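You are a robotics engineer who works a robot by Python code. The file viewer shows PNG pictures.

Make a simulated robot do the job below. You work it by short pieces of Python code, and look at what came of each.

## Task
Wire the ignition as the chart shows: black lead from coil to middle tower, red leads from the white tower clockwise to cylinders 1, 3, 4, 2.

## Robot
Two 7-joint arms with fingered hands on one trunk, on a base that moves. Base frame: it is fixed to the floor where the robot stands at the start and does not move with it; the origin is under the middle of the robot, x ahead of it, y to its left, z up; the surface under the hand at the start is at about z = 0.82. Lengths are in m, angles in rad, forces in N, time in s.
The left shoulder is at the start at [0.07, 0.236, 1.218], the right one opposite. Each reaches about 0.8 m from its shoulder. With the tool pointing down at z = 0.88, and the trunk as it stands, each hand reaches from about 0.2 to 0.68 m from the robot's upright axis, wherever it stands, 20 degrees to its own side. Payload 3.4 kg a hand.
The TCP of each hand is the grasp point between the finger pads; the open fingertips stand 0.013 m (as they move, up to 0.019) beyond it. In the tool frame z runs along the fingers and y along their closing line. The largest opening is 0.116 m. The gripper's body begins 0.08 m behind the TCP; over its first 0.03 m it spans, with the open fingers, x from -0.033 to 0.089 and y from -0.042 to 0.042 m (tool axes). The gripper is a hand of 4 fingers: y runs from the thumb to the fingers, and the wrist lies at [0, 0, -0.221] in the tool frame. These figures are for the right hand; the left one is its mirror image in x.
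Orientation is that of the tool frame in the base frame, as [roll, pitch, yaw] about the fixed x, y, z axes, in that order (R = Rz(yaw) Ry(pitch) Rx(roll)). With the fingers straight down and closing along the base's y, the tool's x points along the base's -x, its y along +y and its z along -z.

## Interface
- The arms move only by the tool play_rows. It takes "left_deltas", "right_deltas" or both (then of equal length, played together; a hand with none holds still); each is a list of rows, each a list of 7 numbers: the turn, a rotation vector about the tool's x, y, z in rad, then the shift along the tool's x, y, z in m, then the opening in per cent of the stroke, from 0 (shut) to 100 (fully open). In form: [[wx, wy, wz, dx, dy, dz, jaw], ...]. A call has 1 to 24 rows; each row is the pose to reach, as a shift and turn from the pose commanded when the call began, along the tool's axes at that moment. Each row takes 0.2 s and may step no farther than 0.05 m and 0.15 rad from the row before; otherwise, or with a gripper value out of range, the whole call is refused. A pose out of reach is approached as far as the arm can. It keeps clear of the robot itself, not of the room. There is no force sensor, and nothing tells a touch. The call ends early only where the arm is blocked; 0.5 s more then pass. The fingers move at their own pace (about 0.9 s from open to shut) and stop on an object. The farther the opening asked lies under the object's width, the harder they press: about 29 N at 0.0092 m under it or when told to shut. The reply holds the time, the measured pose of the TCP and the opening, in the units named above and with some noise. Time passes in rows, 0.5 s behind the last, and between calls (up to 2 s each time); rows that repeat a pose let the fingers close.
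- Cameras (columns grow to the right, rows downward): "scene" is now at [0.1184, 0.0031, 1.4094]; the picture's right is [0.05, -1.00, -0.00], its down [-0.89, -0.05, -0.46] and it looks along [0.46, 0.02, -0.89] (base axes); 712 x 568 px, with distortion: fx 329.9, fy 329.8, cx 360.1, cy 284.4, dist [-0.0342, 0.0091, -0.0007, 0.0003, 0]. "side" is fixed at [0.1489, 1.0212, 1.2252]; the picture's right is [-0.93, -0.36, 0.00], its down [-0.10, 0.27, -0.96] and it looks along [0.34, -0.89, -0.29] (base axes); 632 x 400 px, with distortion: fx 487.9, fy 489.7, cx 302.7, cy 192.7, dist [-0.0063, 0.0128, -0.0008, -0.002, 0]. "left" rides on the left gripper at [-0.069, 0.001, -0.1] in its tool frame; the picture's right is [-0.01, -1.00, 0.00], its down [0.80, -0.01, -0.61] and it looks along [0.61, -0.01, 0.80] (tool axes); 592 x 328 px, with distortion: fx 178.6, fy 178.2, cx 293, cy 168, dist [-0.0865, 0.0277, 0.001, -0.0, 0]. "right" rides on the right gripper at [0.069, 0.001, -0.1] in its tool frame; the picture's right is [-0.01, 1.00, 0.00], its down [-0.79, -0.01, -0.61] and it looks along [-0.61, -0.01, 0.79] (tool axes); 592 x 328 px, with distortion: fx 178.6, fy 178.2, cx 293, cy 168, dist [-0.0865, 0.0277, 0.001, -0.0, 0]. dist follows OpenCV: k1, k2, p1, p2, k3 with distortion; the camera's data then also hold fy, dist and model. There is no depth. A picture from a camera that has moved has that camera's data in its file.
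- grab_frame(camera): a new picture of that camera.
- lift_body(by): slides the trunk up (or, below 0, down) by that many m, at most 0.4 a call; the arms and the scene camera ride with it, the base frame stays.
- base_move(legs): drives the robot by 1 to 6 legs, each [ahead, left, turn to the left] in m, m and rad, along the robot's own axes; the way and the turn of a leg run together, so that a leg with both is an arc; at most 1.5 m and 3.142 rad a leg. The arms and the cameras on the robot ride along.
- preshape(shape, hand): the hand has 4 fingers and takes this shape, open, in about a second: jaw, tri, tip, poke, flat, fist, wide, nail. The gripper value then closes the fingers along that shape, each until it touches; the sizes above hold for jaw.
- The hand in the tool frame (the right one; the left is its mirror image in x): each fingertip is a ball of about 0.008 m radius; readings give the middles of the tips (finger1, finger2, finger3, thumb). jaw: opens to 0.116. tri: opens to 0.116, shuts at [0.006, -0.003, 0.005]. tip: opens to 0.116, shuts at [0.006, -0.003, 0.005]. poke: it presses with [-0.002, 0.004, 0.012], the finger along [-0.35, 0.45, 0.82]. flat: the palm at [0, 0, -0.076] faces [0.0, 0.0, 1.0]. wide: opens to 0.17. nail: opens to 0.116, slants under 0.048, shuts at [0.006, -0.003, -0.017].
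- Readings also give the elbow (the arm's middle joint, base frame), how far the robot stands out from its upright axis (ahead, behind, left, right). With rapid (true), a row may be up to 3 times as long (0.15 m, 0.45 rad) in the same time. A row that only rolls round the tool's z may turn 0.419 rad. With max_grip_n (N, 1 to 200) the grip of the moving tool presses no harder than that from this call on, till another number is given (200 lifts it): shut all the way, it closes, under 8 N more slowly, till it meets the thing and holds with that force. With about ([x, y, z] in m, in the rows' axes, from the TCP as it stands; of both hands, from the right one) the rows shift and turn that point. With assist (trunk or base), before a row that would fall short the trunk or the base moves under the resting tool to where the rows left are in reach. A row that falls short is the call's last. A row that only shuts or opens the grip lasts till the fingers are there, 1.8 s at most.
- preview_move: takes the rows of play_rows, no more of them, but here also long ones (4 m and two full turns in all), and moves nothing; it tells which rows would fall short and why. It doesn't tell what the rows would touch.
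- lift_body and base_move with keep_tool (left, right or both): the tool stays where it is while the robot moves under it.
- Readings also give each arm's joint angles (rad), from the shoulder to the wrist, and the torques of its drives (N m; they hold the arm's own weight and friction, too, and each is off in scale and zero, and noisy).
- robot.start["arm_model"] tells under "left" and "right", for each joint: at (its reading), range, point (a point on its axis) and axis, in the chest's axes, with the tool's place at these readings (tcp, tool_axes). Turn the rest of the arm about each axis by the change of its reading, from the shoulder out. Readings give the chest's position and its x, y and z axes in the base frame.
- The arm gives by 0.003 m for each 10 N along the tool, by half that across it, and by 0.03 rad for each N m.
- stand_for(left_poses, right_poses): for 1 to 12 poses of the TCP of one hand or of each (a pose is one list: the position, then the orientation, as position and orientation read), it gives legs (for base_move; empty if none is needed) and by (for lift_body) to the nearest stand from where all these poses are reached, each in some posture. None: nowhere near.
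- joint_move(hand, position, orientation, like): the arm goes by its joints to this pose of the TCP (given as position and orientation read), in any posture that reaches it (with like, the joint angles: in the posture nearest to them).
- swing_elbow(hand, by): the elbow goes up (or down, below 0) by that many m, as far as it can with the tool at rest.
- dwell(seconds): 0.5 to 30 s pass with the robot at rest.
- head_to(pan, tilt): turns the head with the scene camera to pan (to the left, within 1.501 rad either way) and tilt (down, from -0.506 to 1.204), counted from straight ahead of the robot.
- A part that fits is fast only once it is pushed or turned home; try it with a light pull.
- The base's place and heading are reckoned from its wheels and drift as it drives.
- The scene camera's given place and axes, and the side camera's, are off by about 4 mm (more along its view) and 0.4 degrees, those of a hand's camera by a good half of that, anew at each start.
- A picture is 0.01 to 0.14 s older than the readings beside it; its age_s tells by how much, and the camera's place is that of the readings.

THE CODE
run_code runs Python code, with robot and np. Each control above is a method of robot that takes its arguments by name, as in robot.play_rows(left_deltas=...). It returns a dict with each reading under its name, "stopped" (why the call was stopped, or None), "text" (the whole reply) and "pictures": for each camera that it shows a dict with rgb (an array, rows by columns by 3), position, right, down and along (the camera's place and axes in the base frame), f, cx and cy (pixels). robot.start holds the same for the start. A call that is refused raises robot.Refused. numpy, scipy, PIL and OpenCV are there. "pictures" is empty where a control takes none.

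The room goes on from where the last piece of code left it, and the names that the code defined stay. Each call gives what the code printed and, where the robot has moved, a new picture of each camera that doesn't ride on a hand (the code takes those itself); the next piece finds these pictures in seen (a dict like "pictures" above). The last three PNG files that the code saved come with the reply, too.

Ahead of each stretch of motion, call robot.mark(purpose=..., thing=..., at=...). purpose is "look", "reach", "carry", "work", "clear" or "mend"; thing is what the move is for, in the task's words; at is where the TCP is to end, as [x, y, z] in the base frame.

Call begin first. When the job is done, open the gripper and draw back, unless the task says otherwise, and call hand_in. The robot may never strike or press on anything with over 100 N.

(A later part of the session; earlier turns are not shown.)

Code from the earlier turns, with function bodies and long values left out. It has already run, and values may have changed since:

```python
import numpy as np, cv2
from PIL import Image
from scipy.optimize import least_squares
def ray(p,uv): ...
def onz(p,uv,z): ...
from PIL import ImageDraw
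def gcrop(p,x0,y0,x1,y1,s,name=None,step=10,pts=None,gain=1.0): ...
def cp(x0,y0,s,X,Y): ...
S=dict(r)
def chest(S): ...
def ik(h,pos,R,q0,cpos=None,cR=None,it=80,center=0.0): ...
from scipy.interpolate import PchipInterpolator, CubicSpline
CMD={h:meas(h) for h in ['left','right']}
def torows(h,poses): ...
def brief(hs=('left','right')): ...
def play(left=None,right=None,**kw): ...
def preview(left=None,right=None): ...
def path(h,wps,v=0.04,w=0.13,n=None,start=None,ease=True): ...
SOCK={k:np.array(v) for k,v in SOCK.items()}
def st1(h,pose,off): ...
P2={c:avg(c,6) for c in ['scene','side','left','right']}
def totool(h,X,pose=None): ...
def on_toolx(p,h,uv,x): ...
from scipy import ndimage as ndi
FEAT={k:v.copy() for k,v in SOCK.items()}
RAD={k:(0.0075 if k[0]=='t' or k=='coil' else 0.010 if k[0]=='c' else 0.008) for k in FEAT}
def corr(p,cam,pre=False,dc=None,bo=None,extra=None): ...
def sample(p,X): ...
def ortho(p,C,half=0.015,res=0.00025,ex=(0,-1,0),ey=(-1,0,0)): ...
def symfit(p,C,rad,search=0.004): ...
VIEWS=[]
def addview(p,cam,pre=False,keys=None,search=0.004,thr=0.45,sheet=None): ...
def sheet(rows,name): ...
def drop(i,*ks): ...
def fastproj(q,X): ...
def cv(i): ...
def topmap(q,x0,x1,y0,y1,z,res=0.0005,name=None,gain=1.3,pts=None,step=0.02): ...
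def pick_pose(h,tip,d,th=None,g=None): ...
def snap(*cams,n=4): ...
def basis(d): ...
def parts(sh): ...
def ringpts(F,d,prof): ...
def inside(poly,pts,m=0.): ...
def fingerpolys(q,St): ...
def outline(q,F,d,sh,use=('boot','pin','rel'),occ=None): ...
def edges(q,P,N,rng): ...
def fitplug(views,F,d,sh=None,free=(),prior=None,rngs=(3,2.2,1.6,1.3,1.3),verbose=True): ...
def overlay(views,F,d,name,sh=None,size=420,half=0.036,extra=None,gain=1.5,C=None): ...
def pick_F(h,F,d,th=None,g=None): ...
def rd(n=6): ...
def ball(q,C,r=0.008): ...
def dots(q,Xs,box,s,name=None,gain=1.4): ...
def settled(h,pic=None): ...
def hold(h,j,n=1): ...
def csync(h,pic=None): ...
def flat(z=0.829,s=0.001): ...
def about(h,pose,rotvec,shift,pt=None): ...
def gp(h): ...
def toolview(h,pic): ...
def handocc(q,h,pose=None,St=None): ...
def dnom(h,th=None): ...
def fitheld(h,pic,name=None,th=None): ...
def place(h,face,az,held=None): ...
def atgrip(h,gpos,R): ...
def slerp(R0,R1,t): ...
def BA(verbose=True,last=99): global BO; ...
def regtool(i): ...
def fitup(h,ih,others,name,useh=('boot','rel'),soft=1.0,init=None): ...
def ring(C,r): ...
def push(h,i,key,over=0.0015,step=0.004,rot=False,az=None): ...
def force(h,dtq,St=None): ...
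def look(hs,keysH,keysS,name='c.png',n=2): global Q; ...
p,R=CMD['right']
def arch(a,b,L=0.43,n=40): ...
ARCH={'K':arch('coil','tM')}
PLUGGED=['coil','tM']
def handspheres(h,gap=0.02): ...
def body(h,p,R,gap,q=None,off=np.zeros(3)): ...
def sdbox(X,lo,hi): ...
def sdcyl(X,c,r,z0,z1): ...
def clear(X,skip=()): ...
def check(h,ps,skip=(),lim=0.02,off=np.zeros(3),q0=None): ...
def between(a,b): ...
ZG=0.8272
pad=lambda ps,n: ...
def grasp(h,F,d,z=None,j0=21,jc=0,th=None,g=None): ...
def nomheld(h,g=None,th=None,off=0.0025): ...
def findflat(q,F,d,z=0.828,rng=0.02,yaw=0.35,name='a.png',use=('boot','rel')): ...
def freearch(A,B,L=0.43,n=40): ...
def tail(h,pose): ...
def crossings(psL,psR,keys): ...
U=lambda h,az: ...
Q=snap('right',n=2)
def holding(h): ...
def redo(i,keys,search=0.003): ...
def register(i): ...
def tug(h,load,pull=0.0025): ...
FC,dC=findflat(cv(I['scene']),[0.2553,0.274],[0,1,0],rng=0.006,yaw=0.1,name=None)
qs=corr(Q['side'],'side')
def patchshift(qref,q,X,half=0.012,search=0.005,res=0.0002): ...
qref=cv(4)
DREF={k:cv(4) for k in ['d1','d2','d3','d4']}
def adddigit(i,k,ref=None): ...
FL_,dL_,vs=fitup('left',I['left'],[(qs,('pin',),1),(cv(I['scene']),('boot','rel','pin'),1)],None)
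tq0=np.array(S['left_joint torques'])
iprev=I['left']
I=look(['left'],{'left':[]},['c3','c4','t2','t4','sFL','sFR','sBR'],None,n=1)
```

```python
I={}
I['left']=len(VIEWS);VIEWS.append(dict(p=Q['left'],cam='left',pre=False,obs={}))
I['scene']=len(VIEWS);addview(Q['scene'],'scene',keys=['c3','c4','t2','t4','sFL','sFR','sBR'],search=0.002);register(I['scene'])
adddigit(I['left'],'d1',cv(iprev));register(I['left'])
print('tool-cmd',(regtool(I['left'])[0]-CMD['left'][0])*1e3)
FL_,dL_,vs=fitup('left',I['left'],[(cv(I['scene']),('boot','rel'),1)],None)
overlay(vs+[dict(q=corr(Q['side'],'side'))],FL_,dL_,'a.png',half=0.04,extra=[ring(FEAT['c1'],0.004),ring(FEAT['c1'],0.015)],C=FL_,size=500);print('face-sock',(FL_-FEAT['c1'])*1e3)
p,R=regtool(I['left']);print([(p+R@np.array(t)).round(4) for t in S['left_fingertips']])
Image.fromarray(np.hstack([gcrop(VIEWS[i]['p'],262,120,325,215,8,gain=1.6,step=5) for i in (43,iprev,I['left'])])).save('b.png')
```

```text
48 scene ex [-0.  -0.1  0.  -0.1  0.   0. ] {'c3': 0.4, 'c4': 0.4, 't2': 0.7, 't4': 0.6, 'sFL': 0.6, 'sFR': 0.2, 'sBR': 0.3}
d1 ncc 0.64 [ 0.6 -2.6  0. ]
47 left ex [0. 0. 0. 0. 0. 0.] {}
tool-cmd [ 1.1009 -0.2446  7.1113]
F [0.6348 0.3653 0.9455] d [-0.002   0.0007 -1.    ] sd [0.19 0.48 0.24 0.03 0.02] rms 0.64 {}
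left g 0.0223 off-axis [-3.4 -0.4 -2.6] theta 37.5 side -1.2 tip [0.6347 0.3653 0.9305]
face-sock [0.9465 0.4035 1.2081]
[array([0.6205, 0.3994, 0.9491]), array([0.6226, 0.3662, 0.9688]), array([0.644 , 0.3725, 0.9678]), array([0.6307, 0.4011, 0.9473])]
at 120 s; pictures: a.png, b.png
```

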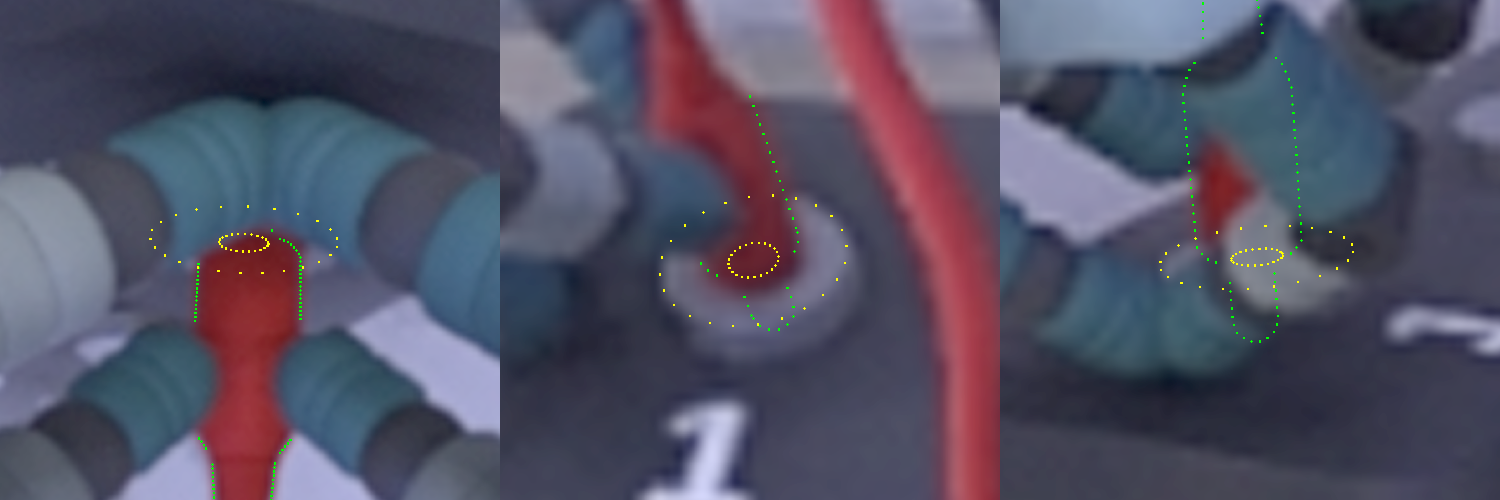

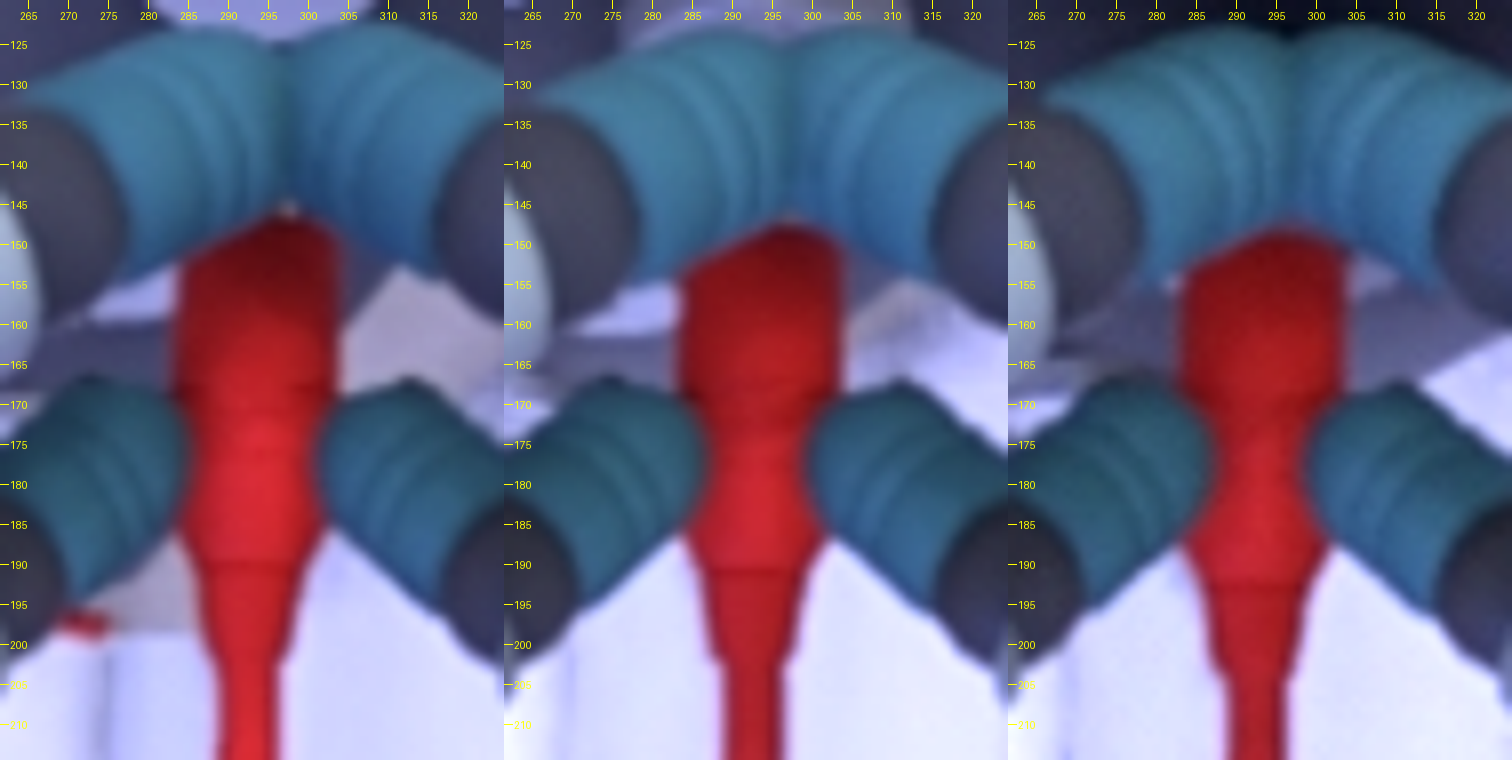

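```python
rose=tug('left',0.0071)
p,R=CMD['left']
robot.mark(purpose="clear",thing="red lead's plug in cylinder 1",at=(p+[0,0,0.003]).tolist())
r=play(left=[(p+[0,0,0.001],R,24),(p+[0,0,0.003],R,24)]);brief(['left'])
Q=snap('left','scene','side',n=4)
I={'left':len(VIEWS)};VIEWS.append(dict(p=Q['left'],cam='left',pre=False,obs={}))
I['scene']=len(VIEWS);addview(Q['scene'],'scene',keys=['c3','c4','t2','t4','sFL','sFR','sBR'],search=0.002);register(I['scene'])
gcrop(Q['left'],255,120,335,215,10,'b.png',gain=1.6,step=5)
q=cv(I['left'])
overlay([dict(q=q),dict(q=cv(I['scene'])),dict(q=corr(Q['side'],'side'))],FEAT['c1'],np.array([0,0,-1.]),'a.png',half=0.035,extra=[ring(FEAT['c1'],0.015)],C=FEAT['c1']+[0,0,.012],size=500)
```

```text
tug: hand rose 0.8 mm of 9.6 force change [ -0.3   0.1 -16.8]
left p [0.6272 0.3849 0.965 ] err mm [-0.1 -1.   0. ] rot [ 0.001  0.004 -0.   ] gap 0.0278 q [1.532, 0.745, -1.794, 0.836, -0.771, 1.206, 0.195] elb [0.2917, 0.5092, 1.2012]
t 125.2 chest [0.0034, 0.1096, 1.2143] stopped None
50 scene ex [-0.  -0.   0.   0.1  0.  -0.1] {'c3': 0.2, 'c4': 0.3, 't2': 0.6, 't4': 0.9, 'sFL': 0.2, 'sFR': 0.3, 'sBR': 0.1}
at 125 s; pictures: scene, side, b.png, a.png
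```

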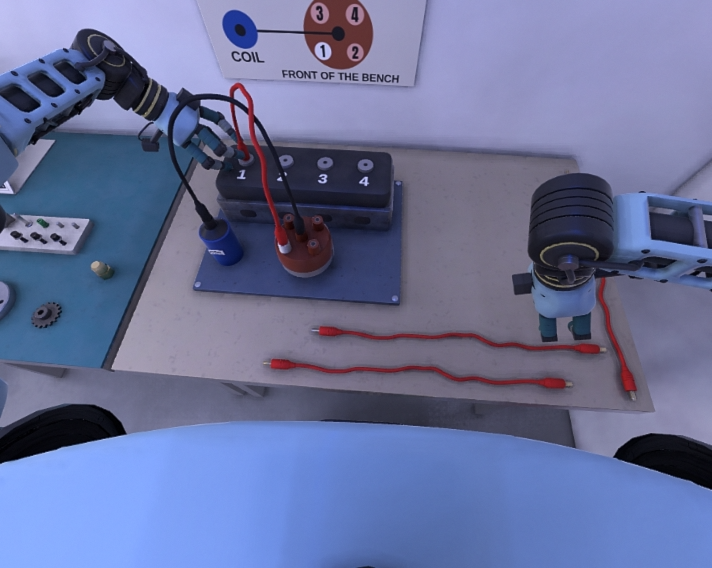

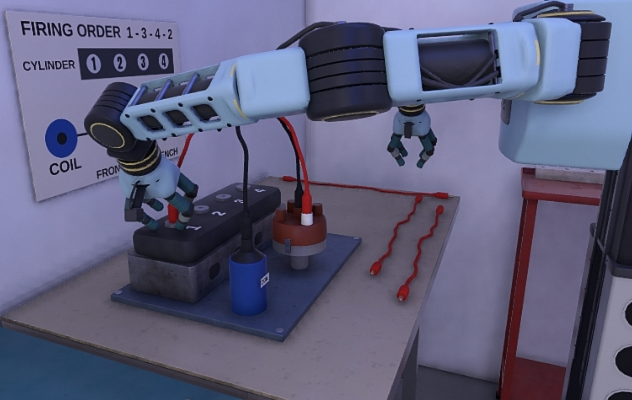

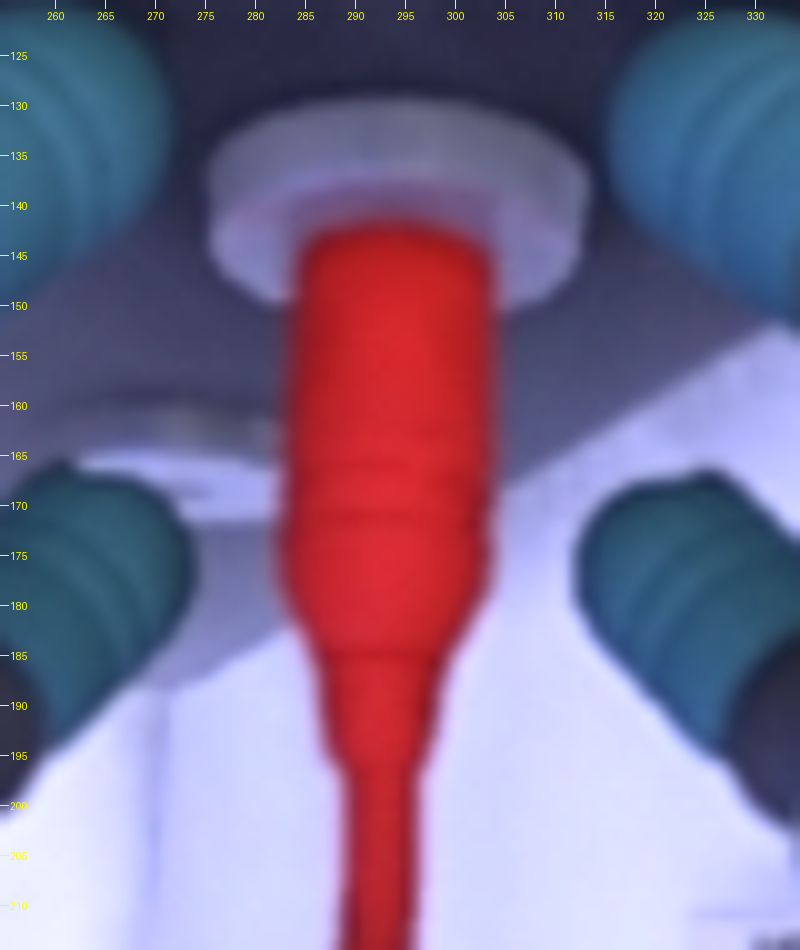

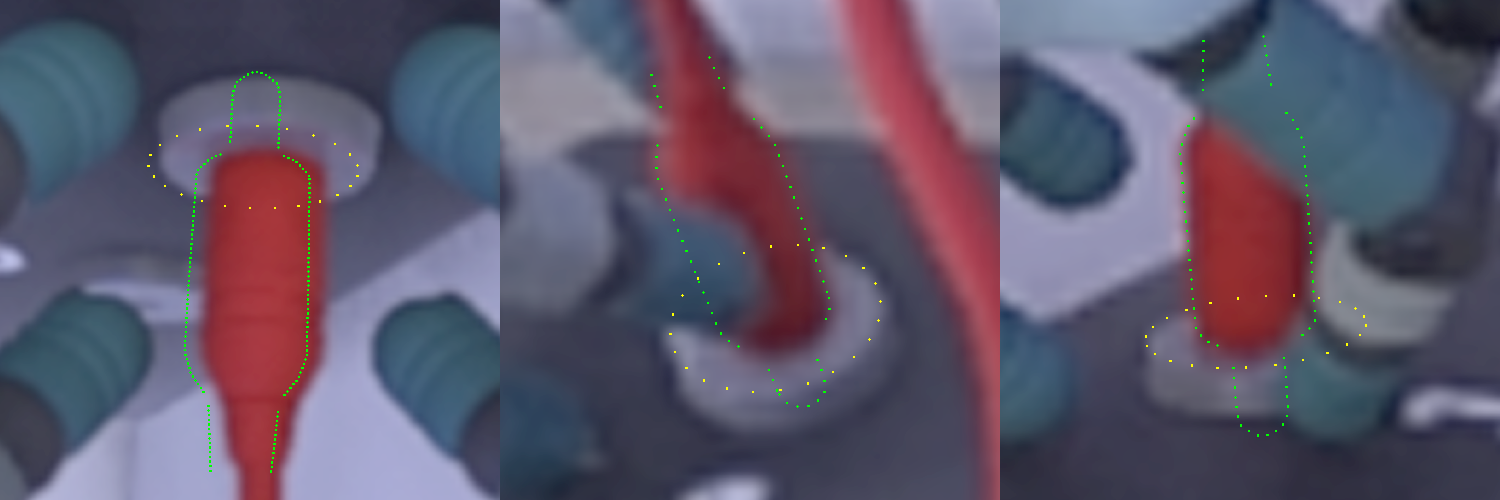

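```python
PLUGGED.append('c1');ARCH['1']=arch('tW','c1',0.44)
csync('left');pL0,RL0=CMD['left']
pC,RC_=pick_F('left',[FC[0],FC[1],ZG],dC,th=np.radians(27));hov=pC-RC_[:,2]*0.035+[0,0,0.015]
w0=(pL0+[-0.008,0.035,0.035],RL0,24)
wL=[w0,(*atgrip('left',[0.55,0.49,1.03],slerp(RL0,RC_,0.08)),24),(*atgrip('left',[0.40,0.47,1.0],slerp(RL0,RC_,0.3)),24),(*atgrip('left',[0.32,0.35,0.94],slerp(RL0,RC_,0.65)),24),(*atgrip('left',[0.275,0.255,0.89],slerp(RL0,RC_,0.92)),24),(hov,RC_,24)]
psL=path('left',wL,v=0.038,w=0.13)
a=check('left',psL,skip=('c1',));b=check('right',hold('right',24));between(a,b);t=preview(left=psL);print(t[:200])
```

```text
left 19 rows; margin 0.08 {'arch1': (0.02, 'finger', 0)}
right 1 rows; margin 0.08 {}
arms apart [0.46 0.47 0.49 0.51 0.53 0.52 0.51 0.49 0.46 0.42 0.36 0.3  0.24 0.19 0.15 0.11 0.1  0.08 0.07]
every row is in reach
left fingertips at the last pose, as now bent (base frame): [[0.23, 0.236, 0.891], [0.23, 0.219, 0.857], [0.274, 0.218, 0.858], [0.274, 0.234, 0.892]]
at 125 s; pictures: scene, side
```

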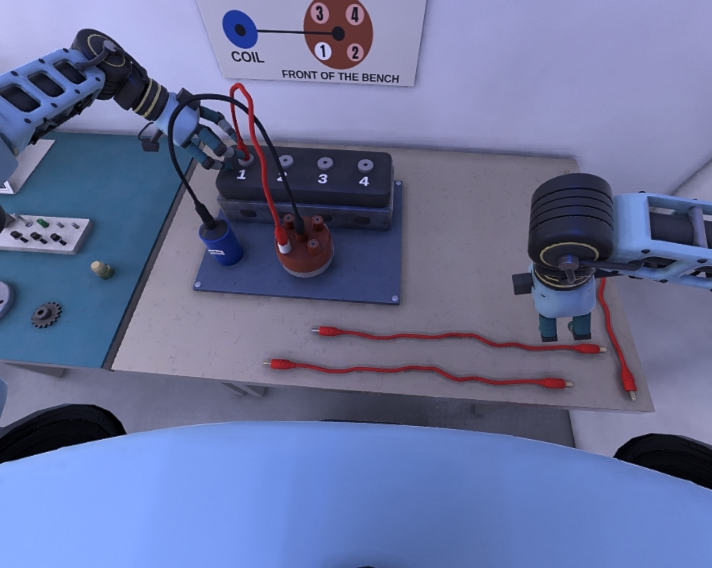

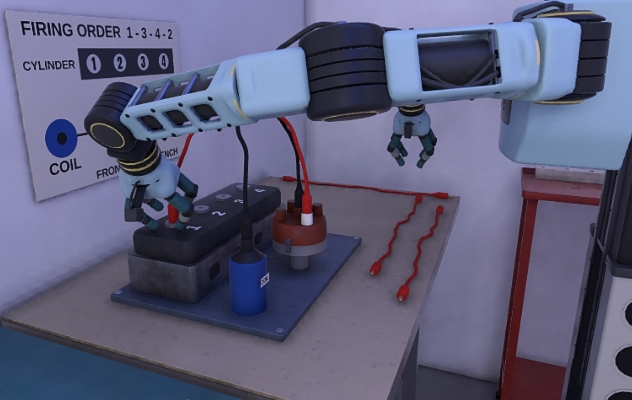

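```python
robot.mark(purpose="reach",thing="red lead for cylinder 3",at=pC.tolist())
r=play(left=psL);brief(['left'])
Q=snap('left','right','scene','side',n=3)
FC2,dC2=findflat(corr(Q['left'],'left'),FC,dC,rng=0.009,yaw=0.1)
gcrop(Q['side'],150,60,340,260,6,'b.png',gain=1.5)
gcrop(Q['scene'],150,70,340,270,6,'c.png',gain=1.5)
```

```text
left p [0.2516 0.2237 0.8758] err mm [-3.2  1.7 -1.3] rot [-0.002  0.002 -0.004] gap 0.028 q [1.478, -0.281, -2.29, 1.66, -1.34, 1.92, 1.934] elb [0.3233, 0.2489, 1.1696]
t 130.3 chest [0.0027, 0.1059, 1.2139] stopped None
F [0.2558 0.275  0.8281] d [ 0.0284  0.9996 -0.0002] sd [0.12 0.3  0.26 0.01 0.01] rms 0.33 {}
at 130 s; pictures: scene, side, a.png, b.png, c.png
```

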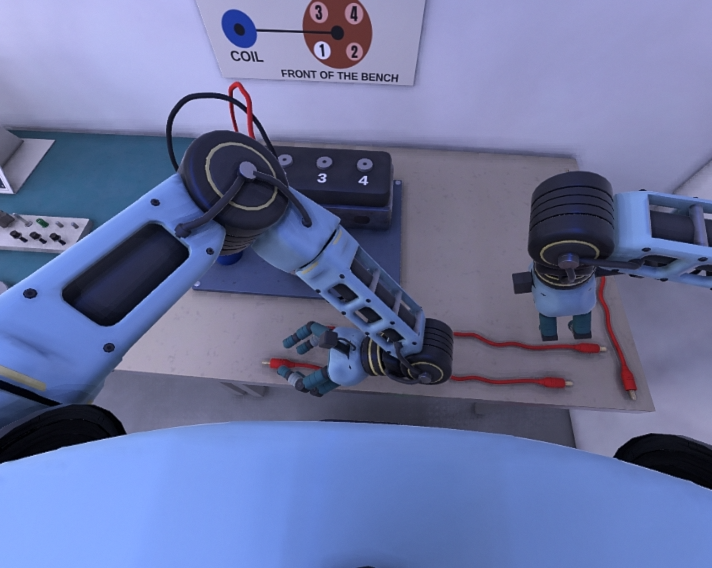

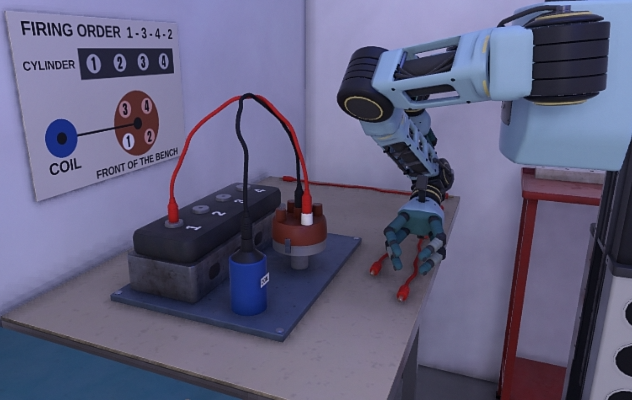

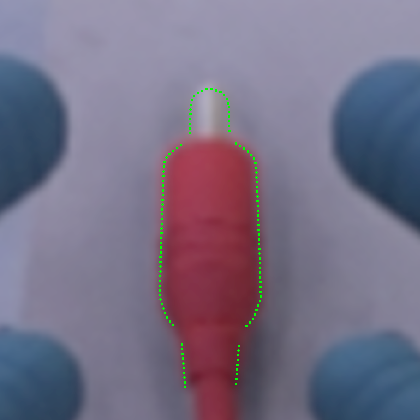

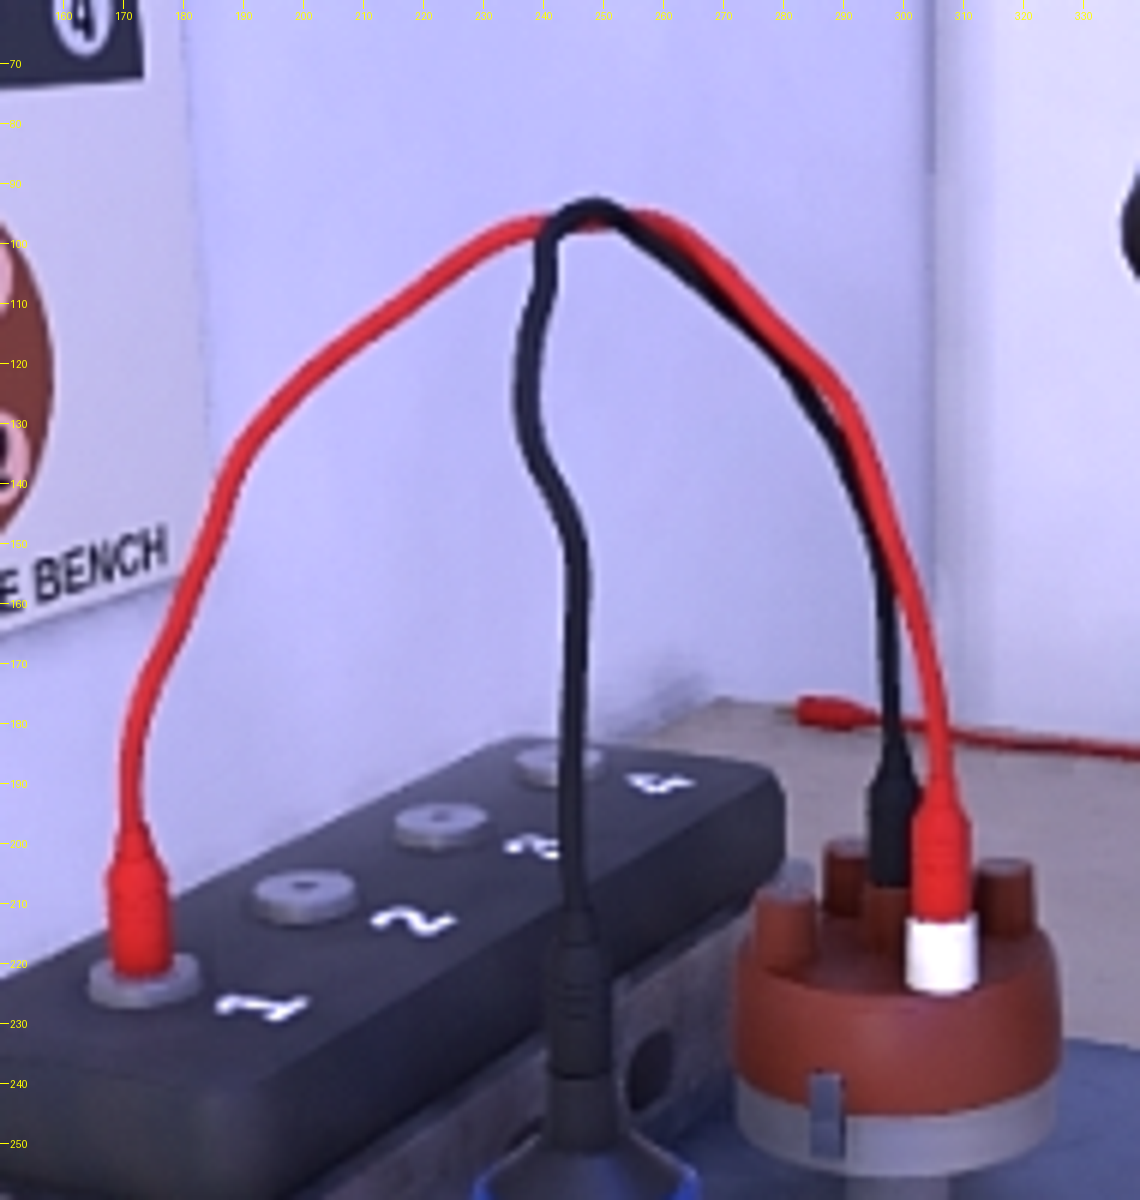

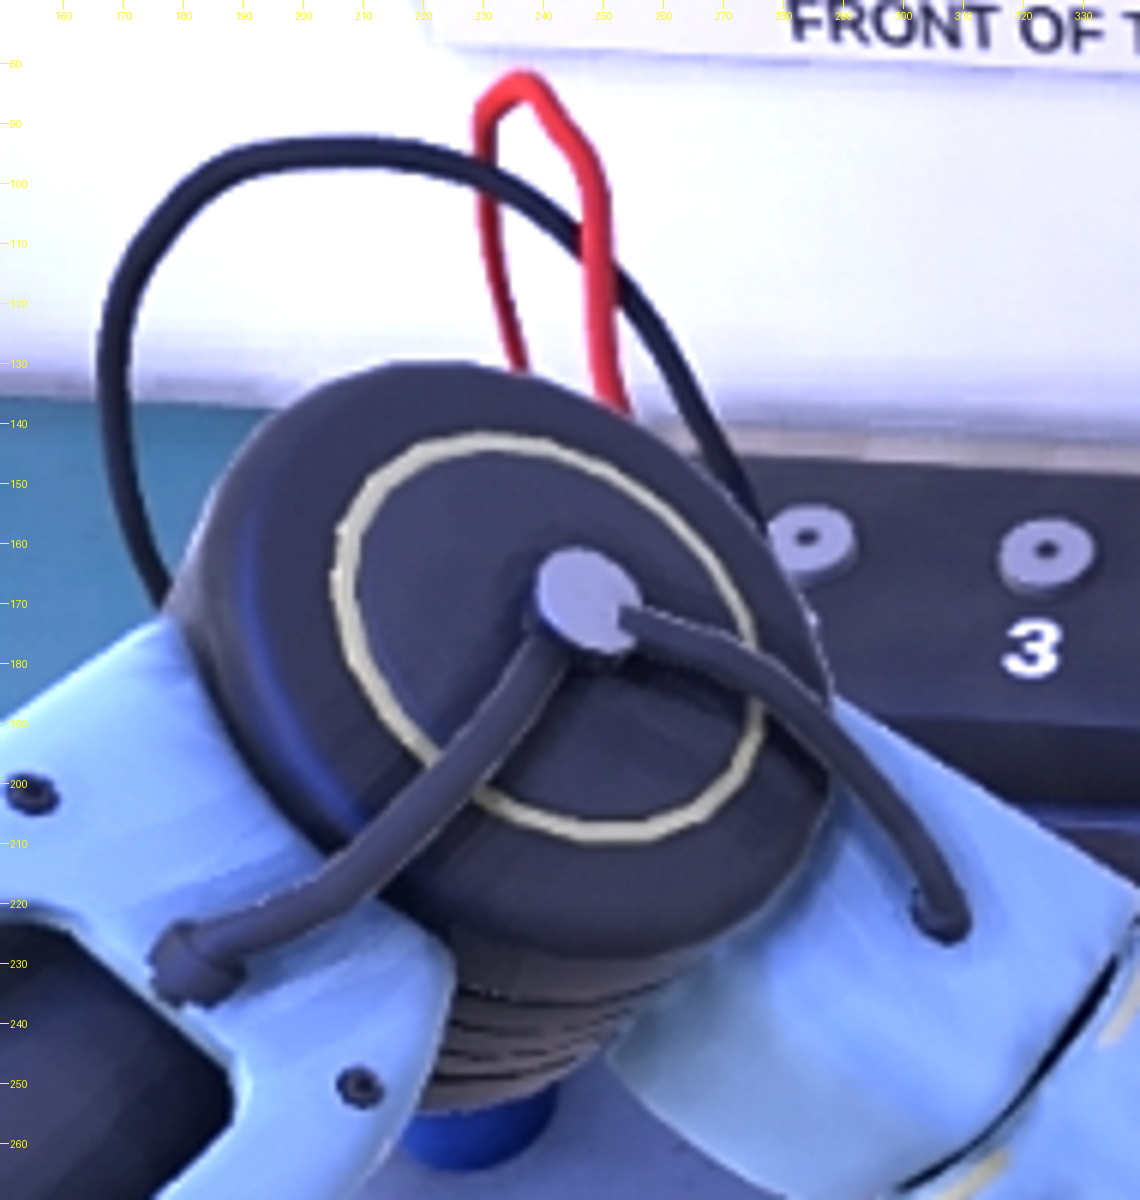

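```python
gcrop(VIEWS[50]['p'],150,70,340,270,6,'a.png',gain=1.5)
SIDE1=corr(Q['side'],'side')
```

```text
at 130 s; pictures: a.png
```

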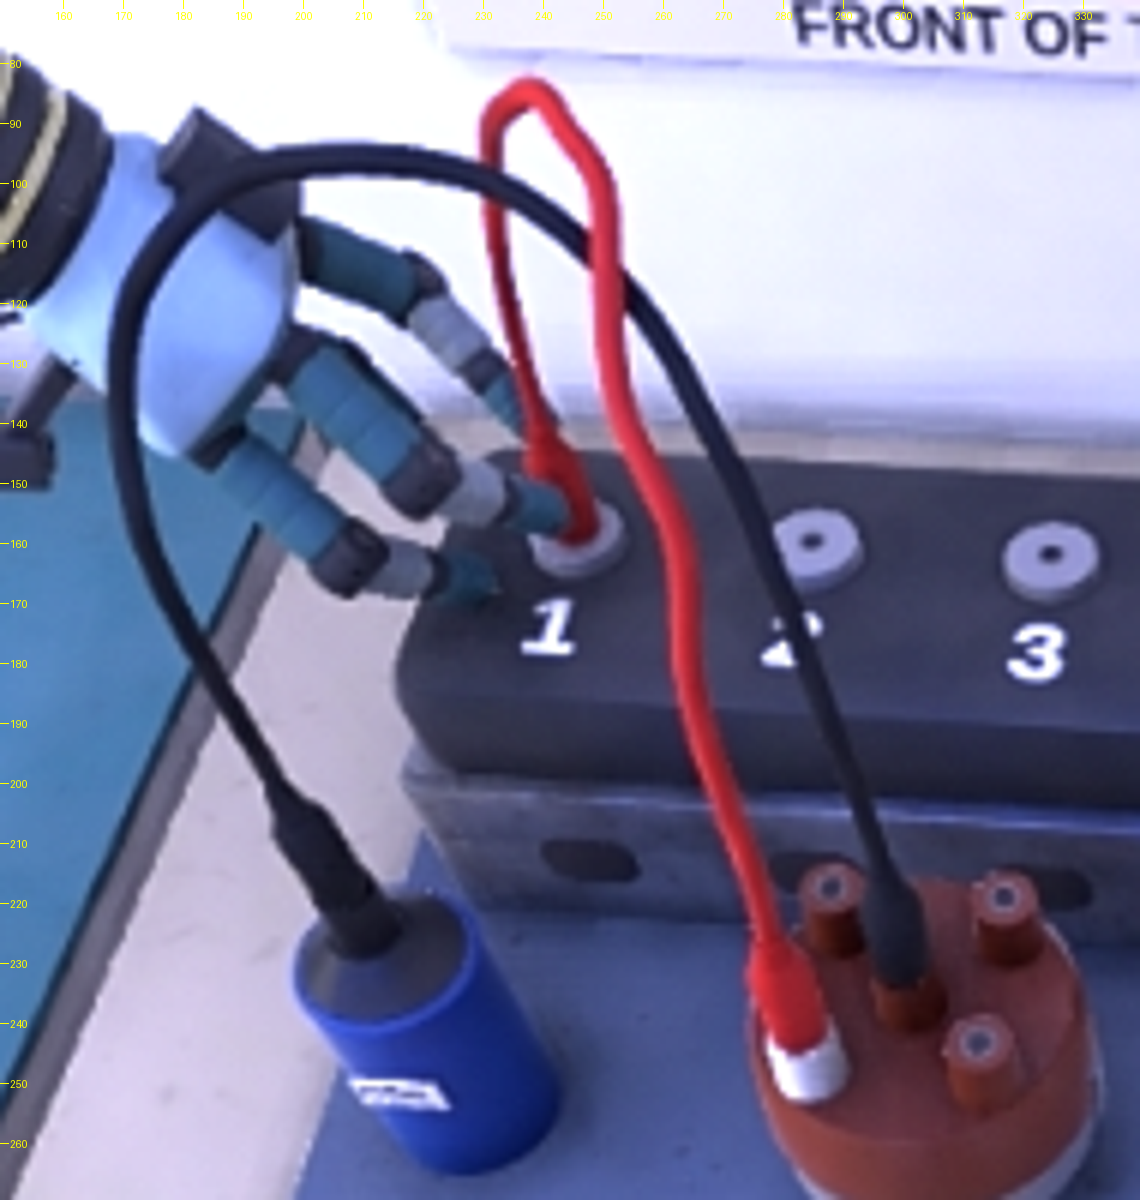

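```python
def segdist(P,L):
    A=L[:-1];B=L[1:];D=B-A;t=np.clip(((P[:,None]-A)*D).sum(-1)/(D*D).sum(-1),0,1)
    return np.linalg.norm(P[:,None]-(A+t[...,None]*D),axis=2).min(1)
def resamp(X,n):
    s=np.r_[0,np.cumsum(np.linalg.norm(np.diff(X,axis=0),axis=1))];t=np.linspace(0,s[-1],n)
    return np.array([np.interp(t,s,X[:,k]) for k in range(X.shape[1])]).T
def fitarch(X0,obs,N=18,L=0.435):
    X0=resamp(X0,N)
    def un(x): return np.vstack([X0[:1],x.reshape(-1,3),X0[-1:]])
    def res(x):
        X=un(x);out=[]
        for q,Lp in obs:
            uv=fastproj(q,X);out+=[segdist(uv[1:-1],Lp)/1.0,segdist(Lp,uv)/1.0]
        Y=np.vstack([X[0]-[0,0,L/(N-1)],X,X[-1]-[0,0,L/(N-1)]])
        out+=[(np.linalg.norm(np.diff(X,axis=0),axis=1)-L/(N-1))/0.002,np.diff(Y,2,axis=0).ravel()/0.008]
        return np.concatenate(out)
    s=least_squares(res,X0[1:-1].ravel(),x_scale=0.005,max_nfev=80);X=un(s.x)
    print('cost',round(s.cost,1),'len',np.linalg.norm(np.diff(X,axis=0),axis=1).sum().round(3));return resamp(CubicSpline(np.arange(N),X)(np.linspace(0,N-1,100)),70)
pl=lambda x0,y0,s,pts:np.array([cp(x0,y0,s,*p) for p in pts])
Ks=pl(150,70,6,[(280,790),(200,650),(145,530),(122,420),(130,310),(180,220),(250,170),(350,158),(480,178),(570,235),(650,320),(730,470),(800,640),(885,865)])
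Kd=pl(150,60,6,[(573,915),(570,750),(577,570),(560,510),(530,440),(527,360),(545,290),(548,235),(590,205),(630,225),(700,285),(780,360),(840,450),(878,550),(890,740)])
Rs=pl(150,70,6,[(768,930),(740,840),(700,740),(683,650),(680,550),(660,490),(625,425),(608,350),(605,220),(595,165),(560,120),(530,88),(495,110),(490,170),(500,280),(535,420)])
Rd=pl(150,60,6,[(938,780),(932,680),(905,570),(870,470),(840,395),(780,330),(700,245),(640,218),(540,222),(480,245),(400,305),(310,370),(240,450),(190,580),(140,690),(130,760),(133,830)])
ARCH['K']=fitarch(arch('coil','tM',0.44),[(cv(50),Ks),(SIDE1,Kd)]);ARCH['1']=fitarch(arch('tW','c1',0.44),[(cv(50),Rs),(SIDE1,Rd)])
print(ARCH['K'][::5].round(3));print(ARCH['1'][::5].round(3))
def plan_view(name,bodies=(),extra=()):
    W=Image.new('RGB',(1500,900),'white');d=ImageDraw.Draw(W);s=1700
    top=lambda X:(760-(X[1]-0.05)*s,860-(X[0]-0.33)*s);sid=lambda X:(1500-(X[0]-0.33)*s,860-(X[2]-0.9)*s)
    for f in(top,sid):
        for B in bodies:
            for X in B:
                u,v=f(X);rr=X[3]*s;d.ellipse([u-rr,v-rr,u+rr,v+rr],outline=[(0,150,150),(100,150,255),(60,60,60),(200,0,200),(120,120,0),(150,200,255),(150,200,255)][int(X[4])])
        for k in SOCK:
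            u,v=f(FEAT[k]);d.ellipse([u-14,v-14,u+14,v+14],outline='brown');d.text((u-8,v-5),k,fill='black')
        for k,A in list(ARCH.items())+[('x',e) for e in extra]:
            d.line([f(X) for X in A],fill='black' if k=='K' else 'orange' if k=='x' else 'red',width=5)
            if f is top:
                for X in A[::7]: d.text((f(X)[0]+5,f(X)[1]),f'{X[2]:.2f}',fill='gray')
    W.save(name)
nomheld('left',g=0.023,th=np.radians(33),off=0.002)
for az in (-30,-20,-10,0,20,50,65,80):
    t=place('left',FEAT['t3'],az);c=clear(body('left',*t,0.012),skip=('t3',));print(az,{k:(round(float(d),3),n) for k,(d,n) in c.items() if d<0.02})
t=place('left',FEAT['t3'],-12);q=ik('left',*t,[1.5,0.3,-1.7,0.8,-1,1.7,-1.2],chest(S)[0]+[0.05,0,0],chest(S)[1],center=0.2);print(q[:3])
plan_view('a.png',[body('left',*t,0.012,q[0],np.array([0.05,0,0]))])
```

```text
cost 18.3 len 0.425
cost 15.7 len 0.431
[[0.477 0.399 0.993]
 [0.478 0.398 1.024]
 [0.477 0.396 1.055]
 [0.48  0.392 1.085]
 [0.492 0.387 1.113]
 [0.497 0.369 1.137]
 [0.506 0.344 1.153]
 [0.507 0.314 1.156]
 [0.508 0.286 1.145]
 [0.498 0.263 1.126]
 [0.481 0.249 1.105]
 [0.469 0.24  1.078]
 [0.461 0.234 1.049]
 [0.46  0.231 1.018]]
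[[0.433 0.256 0.994]
 [0.437 0.256 1.024]
 [0.444 0.26  1.055]
 [0.455 0.258 1.084]
 [0.47  0.263 1.11 ]
 [0.489 0.269 1.133]
 [0.515 0.272 1.149]
 [0.541 0.29  1.148]
 [0.563 0.306 1.135]
 [0.585 0.322 1.117]
 [0.604 0.334 1.096]
 [0.615 0.345 1.069]
 [0.625 0.355 1.041]
 [0.634 0.362 1.012]]
-30 {'cap': (0.014, 'finger'), 'tM': (0.003, 'finger'), 't4': (0.011, 'finger'), 'archK': (0.009, 'finger')}
-20 {'cap': (0.014, 'finger'), 'tM': (0.007, 'finger'), 't4': (0.018, 'finger'), 'archK': (0.015, 'finger')}
-10 {'cap': (0.015, 'finger'), 'tM': (0.011, 'finger'), 'archK': (0.019, 'finger')}
0 {'cap': (0.016, 'finger'), 'tM': (0.014, 'finger')}
20 {'cap': (0.019, 'finger'), 'tM': (0.018, 'finger'), 'arch1': (-0.017, 'wrist')}
50 {'archK': (0.01, 'wrist'), 'arch1': (-0.011, 'wrist')}
65 {'cap': (0.02, 'finger'), 'tW': (0.018, 'finger'), 'tM': (0.019, 'finger'), 'archK': (-0.012, 'wrist'), 'arch1': (0.018, 'wrist')}
80 {'cap': (0.017, 'finger'), 'coil': (0.016, 'camera'), 'tW': (0.01, 'finger'), 'tM': (0.015, 'finger'), 'archK': (-0.039, 'wrist'), 'arch1': (0.011, 'finger')}
(array([ 1.6568,  0.3342, -1.9397,  1.1306, -1.0517,  1.7983, -1.0351]), np.float64(3.007127053687727e-10), np.float64(0.20878198601727016))
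at 130 s; pictures: a.png
```

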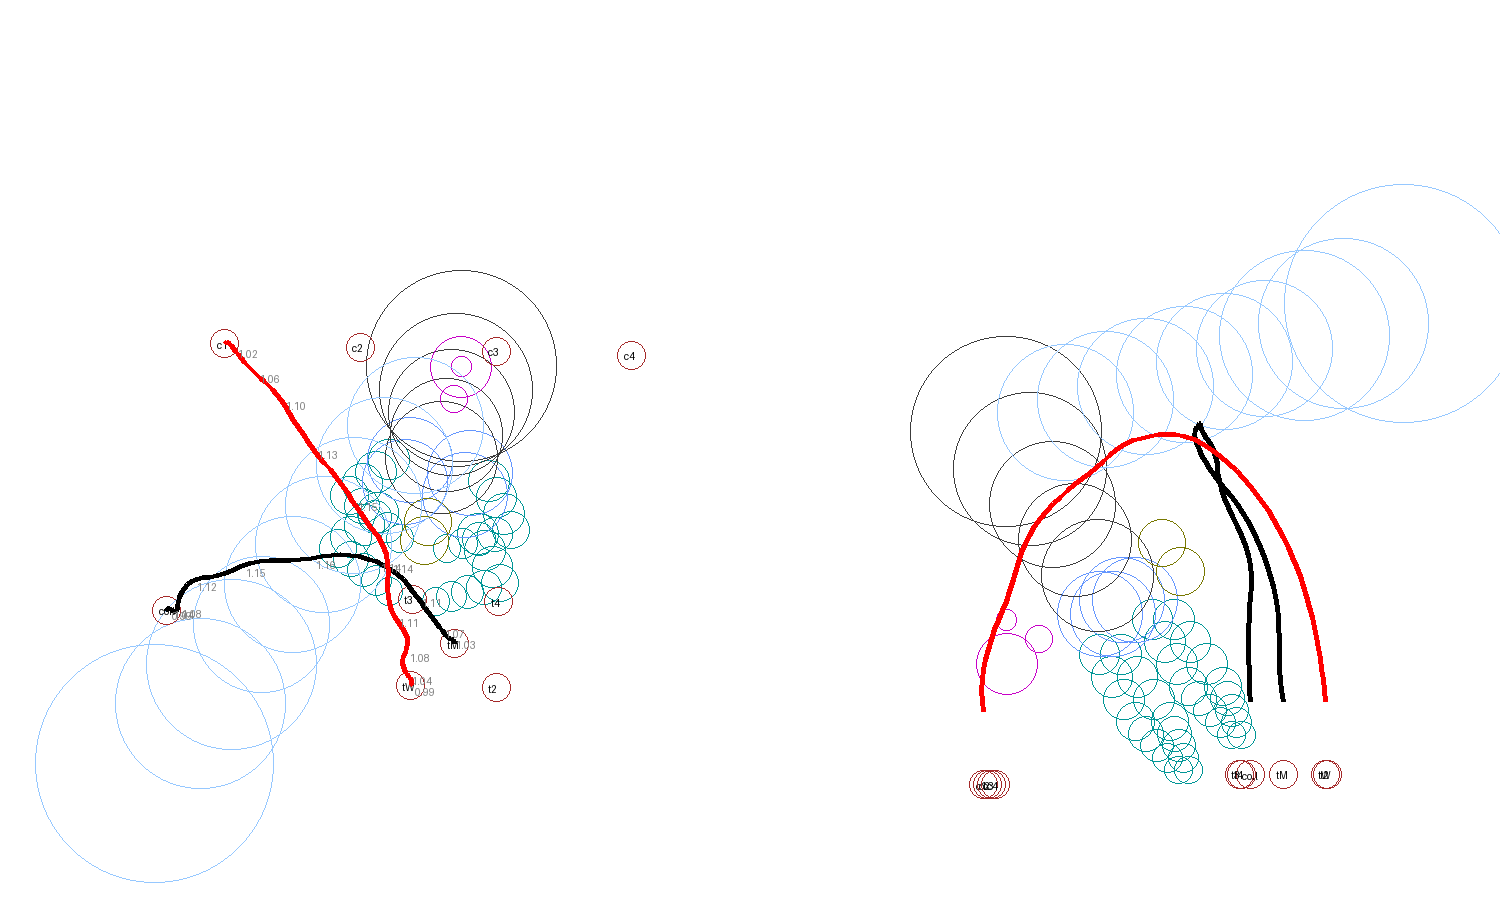

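```python
def ony(q,uv,y):
    o,d=ray(q,uv);return o+d*(y-o[1])/d[1]
gcrop(Q['side'],480,0,632,400,3,'a.png',gain=1.8,step=20)
for uv in [(603,200),(590,300),(578,390),(500,140)]: print(uv,[ony(SIDE1,uv,y).round(3) for y in (0.11,0.2,0.3)])
gcrop(P2['left'],270,130,400,280,7,'b.png',gain=2,step=20)
nomheld('left',g=0.023,th=np.radians(31),off=0.001)
for az in (-10,-20):
  for off in [(0,0,0),(0.06,0,0),(0.06,0,0.04),(0.1,0,0.0),(0.1,0,0.05)]:
    out=[]
    for back,up in((0,0),(0.03,0.04),(0.05,0.12)):
        t=place('left',FEAT['t3']+np.array([np.cos(np.radians(-40))*back,np.sin(np.radians(-40))*back,up]),az)
        q,e,m,pts=ik('left',*t,[1.6,0.3,-1.9,1.0,-1,1.7,-1.1],chest(S)[0]+off,chest(S)[1],center=0.2,it=40)
        c=clear(body('left',*t,0.012,q,np.array(off)),skip=('t3',));out.append((round(float(m if e<.003 else -e),2),round(float(min(c['archK'][0],c['arch1'][0])),3),round(float(pts[3][2]),2)))
    print(az,off,out)
```

```text
(603, 200) [array([-0.045,  0.11 ,  0.983]), array([-0.026,  0.2  ,  1.007]), array([-0.005,  0.3  ,  1.034])]
(590, 300) [array([-0.053,  0.11 ,  0.798]), array([-0.034,  0.2  ,  0.841]), array([-0.011,  0.3  ,  0.888])]
(578, 390) [array([-0.061,  0.11 ,  0.611]), array([-0.041,  0.2  ,  0.672]), array([-0.018,  0.3  ,  0.74 ])]
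(500, 140) [array([0.127, 0.11 , 1.073]), array([0.129, 0.2  , 1.089]), array([0.131, 0.3  , 1.105])]
-10 (0, 0, 0) [(0.13, -0.018, 1.21), (-0.02, 0.017, 1.21), (-0.05, 0.019, 1.26)]
-10 (0.06, 0, 0) [(0.26, -0.01, 1.23), (0.18, 0.025, 1.25), (0.03, 0.019, 1.29)]
-10 (0.06, 0, 0.04) [(0.3, -0.007, 1.25), (0.22, 0.031, 1.26), (0.09, 0.019, 1.3)]
-10 (0.1, 0, 0.0) [(0.31, -0.008, 1.23), (0.25, 0.03, 1.26), (0.12, 0.019, 1.3)]
-10 (0.1, 0, 0.05) [(0.36, -0.003, 1.25), (0.3, 0.034, 1.28), (0.19, 0.019, 1.32)]
-20 (0, 0, 0) [(0.12, -0.013, 1.21), (-0.03, 0.027, 1.21), (-0.06, 0.025, 1.26)]
-20 (0.06, 0, 0) [(0.24, -0.009, 1.24), (0.16, 0.029, 1.25), (0.01, 0.025, 1.29)]
-20 (0.06, 0, 0.04) [(0.28, -0.004, 1.25), (0.2, 0.032, 1.27), (0.07, 0.025, 1.31)]
-20 (0.1, 0, 0.0) [(0.29, -0.005, 1.24), (0.23, 0.032, 1.26), (0.1, 0.025, 1.31)]
-20 (0.1, 0, 0.05) [(0.34, 0.0, 1.26), (0.28, 0.032, 1.28), (0.17, 0.025, 1.33)]
at 130 s; pictures: a.png, b.png
```

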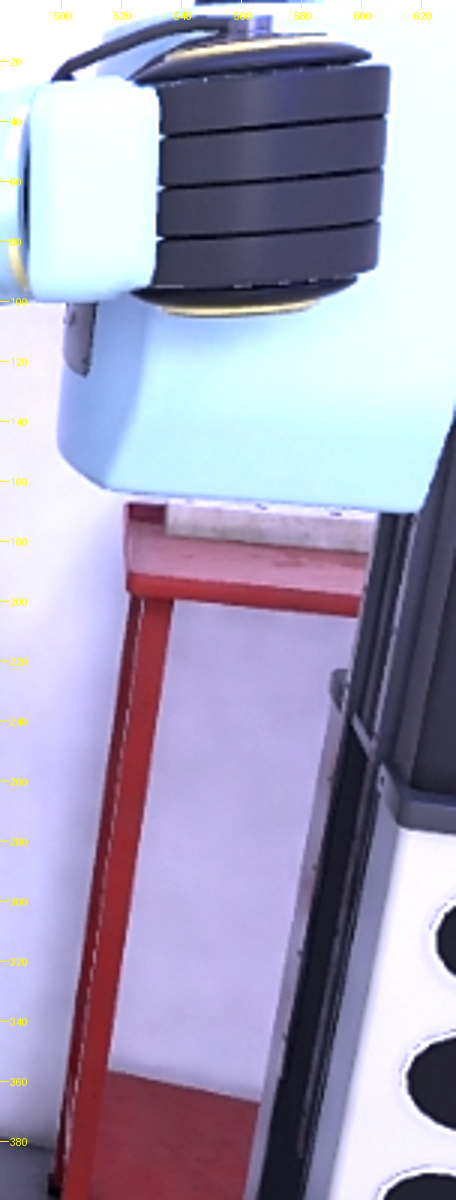

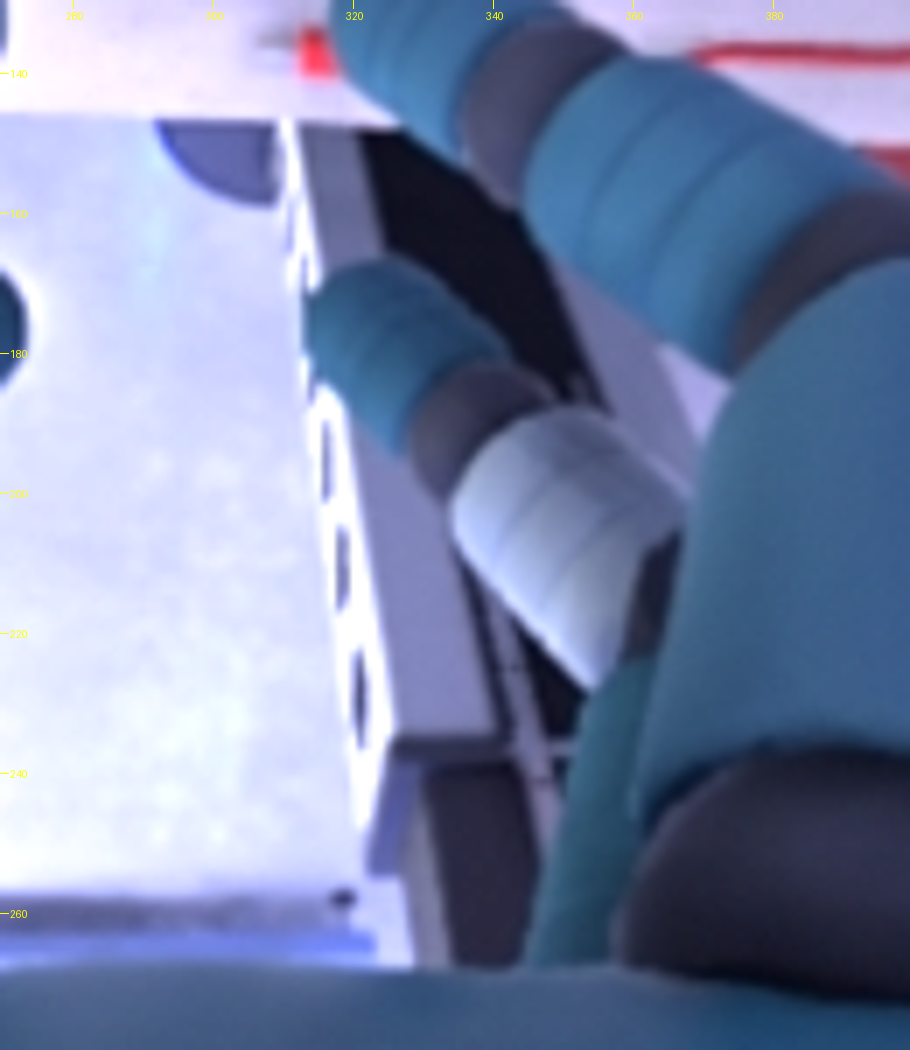

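```python
r=grasp('left',FC2,dC2,jc=4,z=0.8258,th=np.radians(26.5),g=0.0228)
Q=snap('left',n=1)
print('cam-cmd',(settled('left',Q['left'])[0]-CMD['left'][0])*1e3)
gcrop(Q['left'],250,110,340,220,7,'a.png',gain=1.5)
```

```text
left p [0.2539 0.2553 0.8472] err mm [-1.  -0.5  2.4] rot [ 0.001 -0.003 -0.002] gap 0.0108 q [1.44, -0.236, -2.384, 1.674, -1.407, 1.854, 1.93] elb [0.3304, 0.2574, 1.1598]
t 133.2 chest [0.0026, 0.106, 1.2139] stopped None
[[-0.0193, 0.0038, 0.0003], [0.0196, 0.0139, 0.006], [0.0186, -0.0133, 0.0034], [-0.0187, -0.0064, 0.0014]] [-0.1  0.7  0.4]
cam-cmd [ 0.6247 -0.2181  1.7092]
at 134 s; pictures: scene, side, a.png
```

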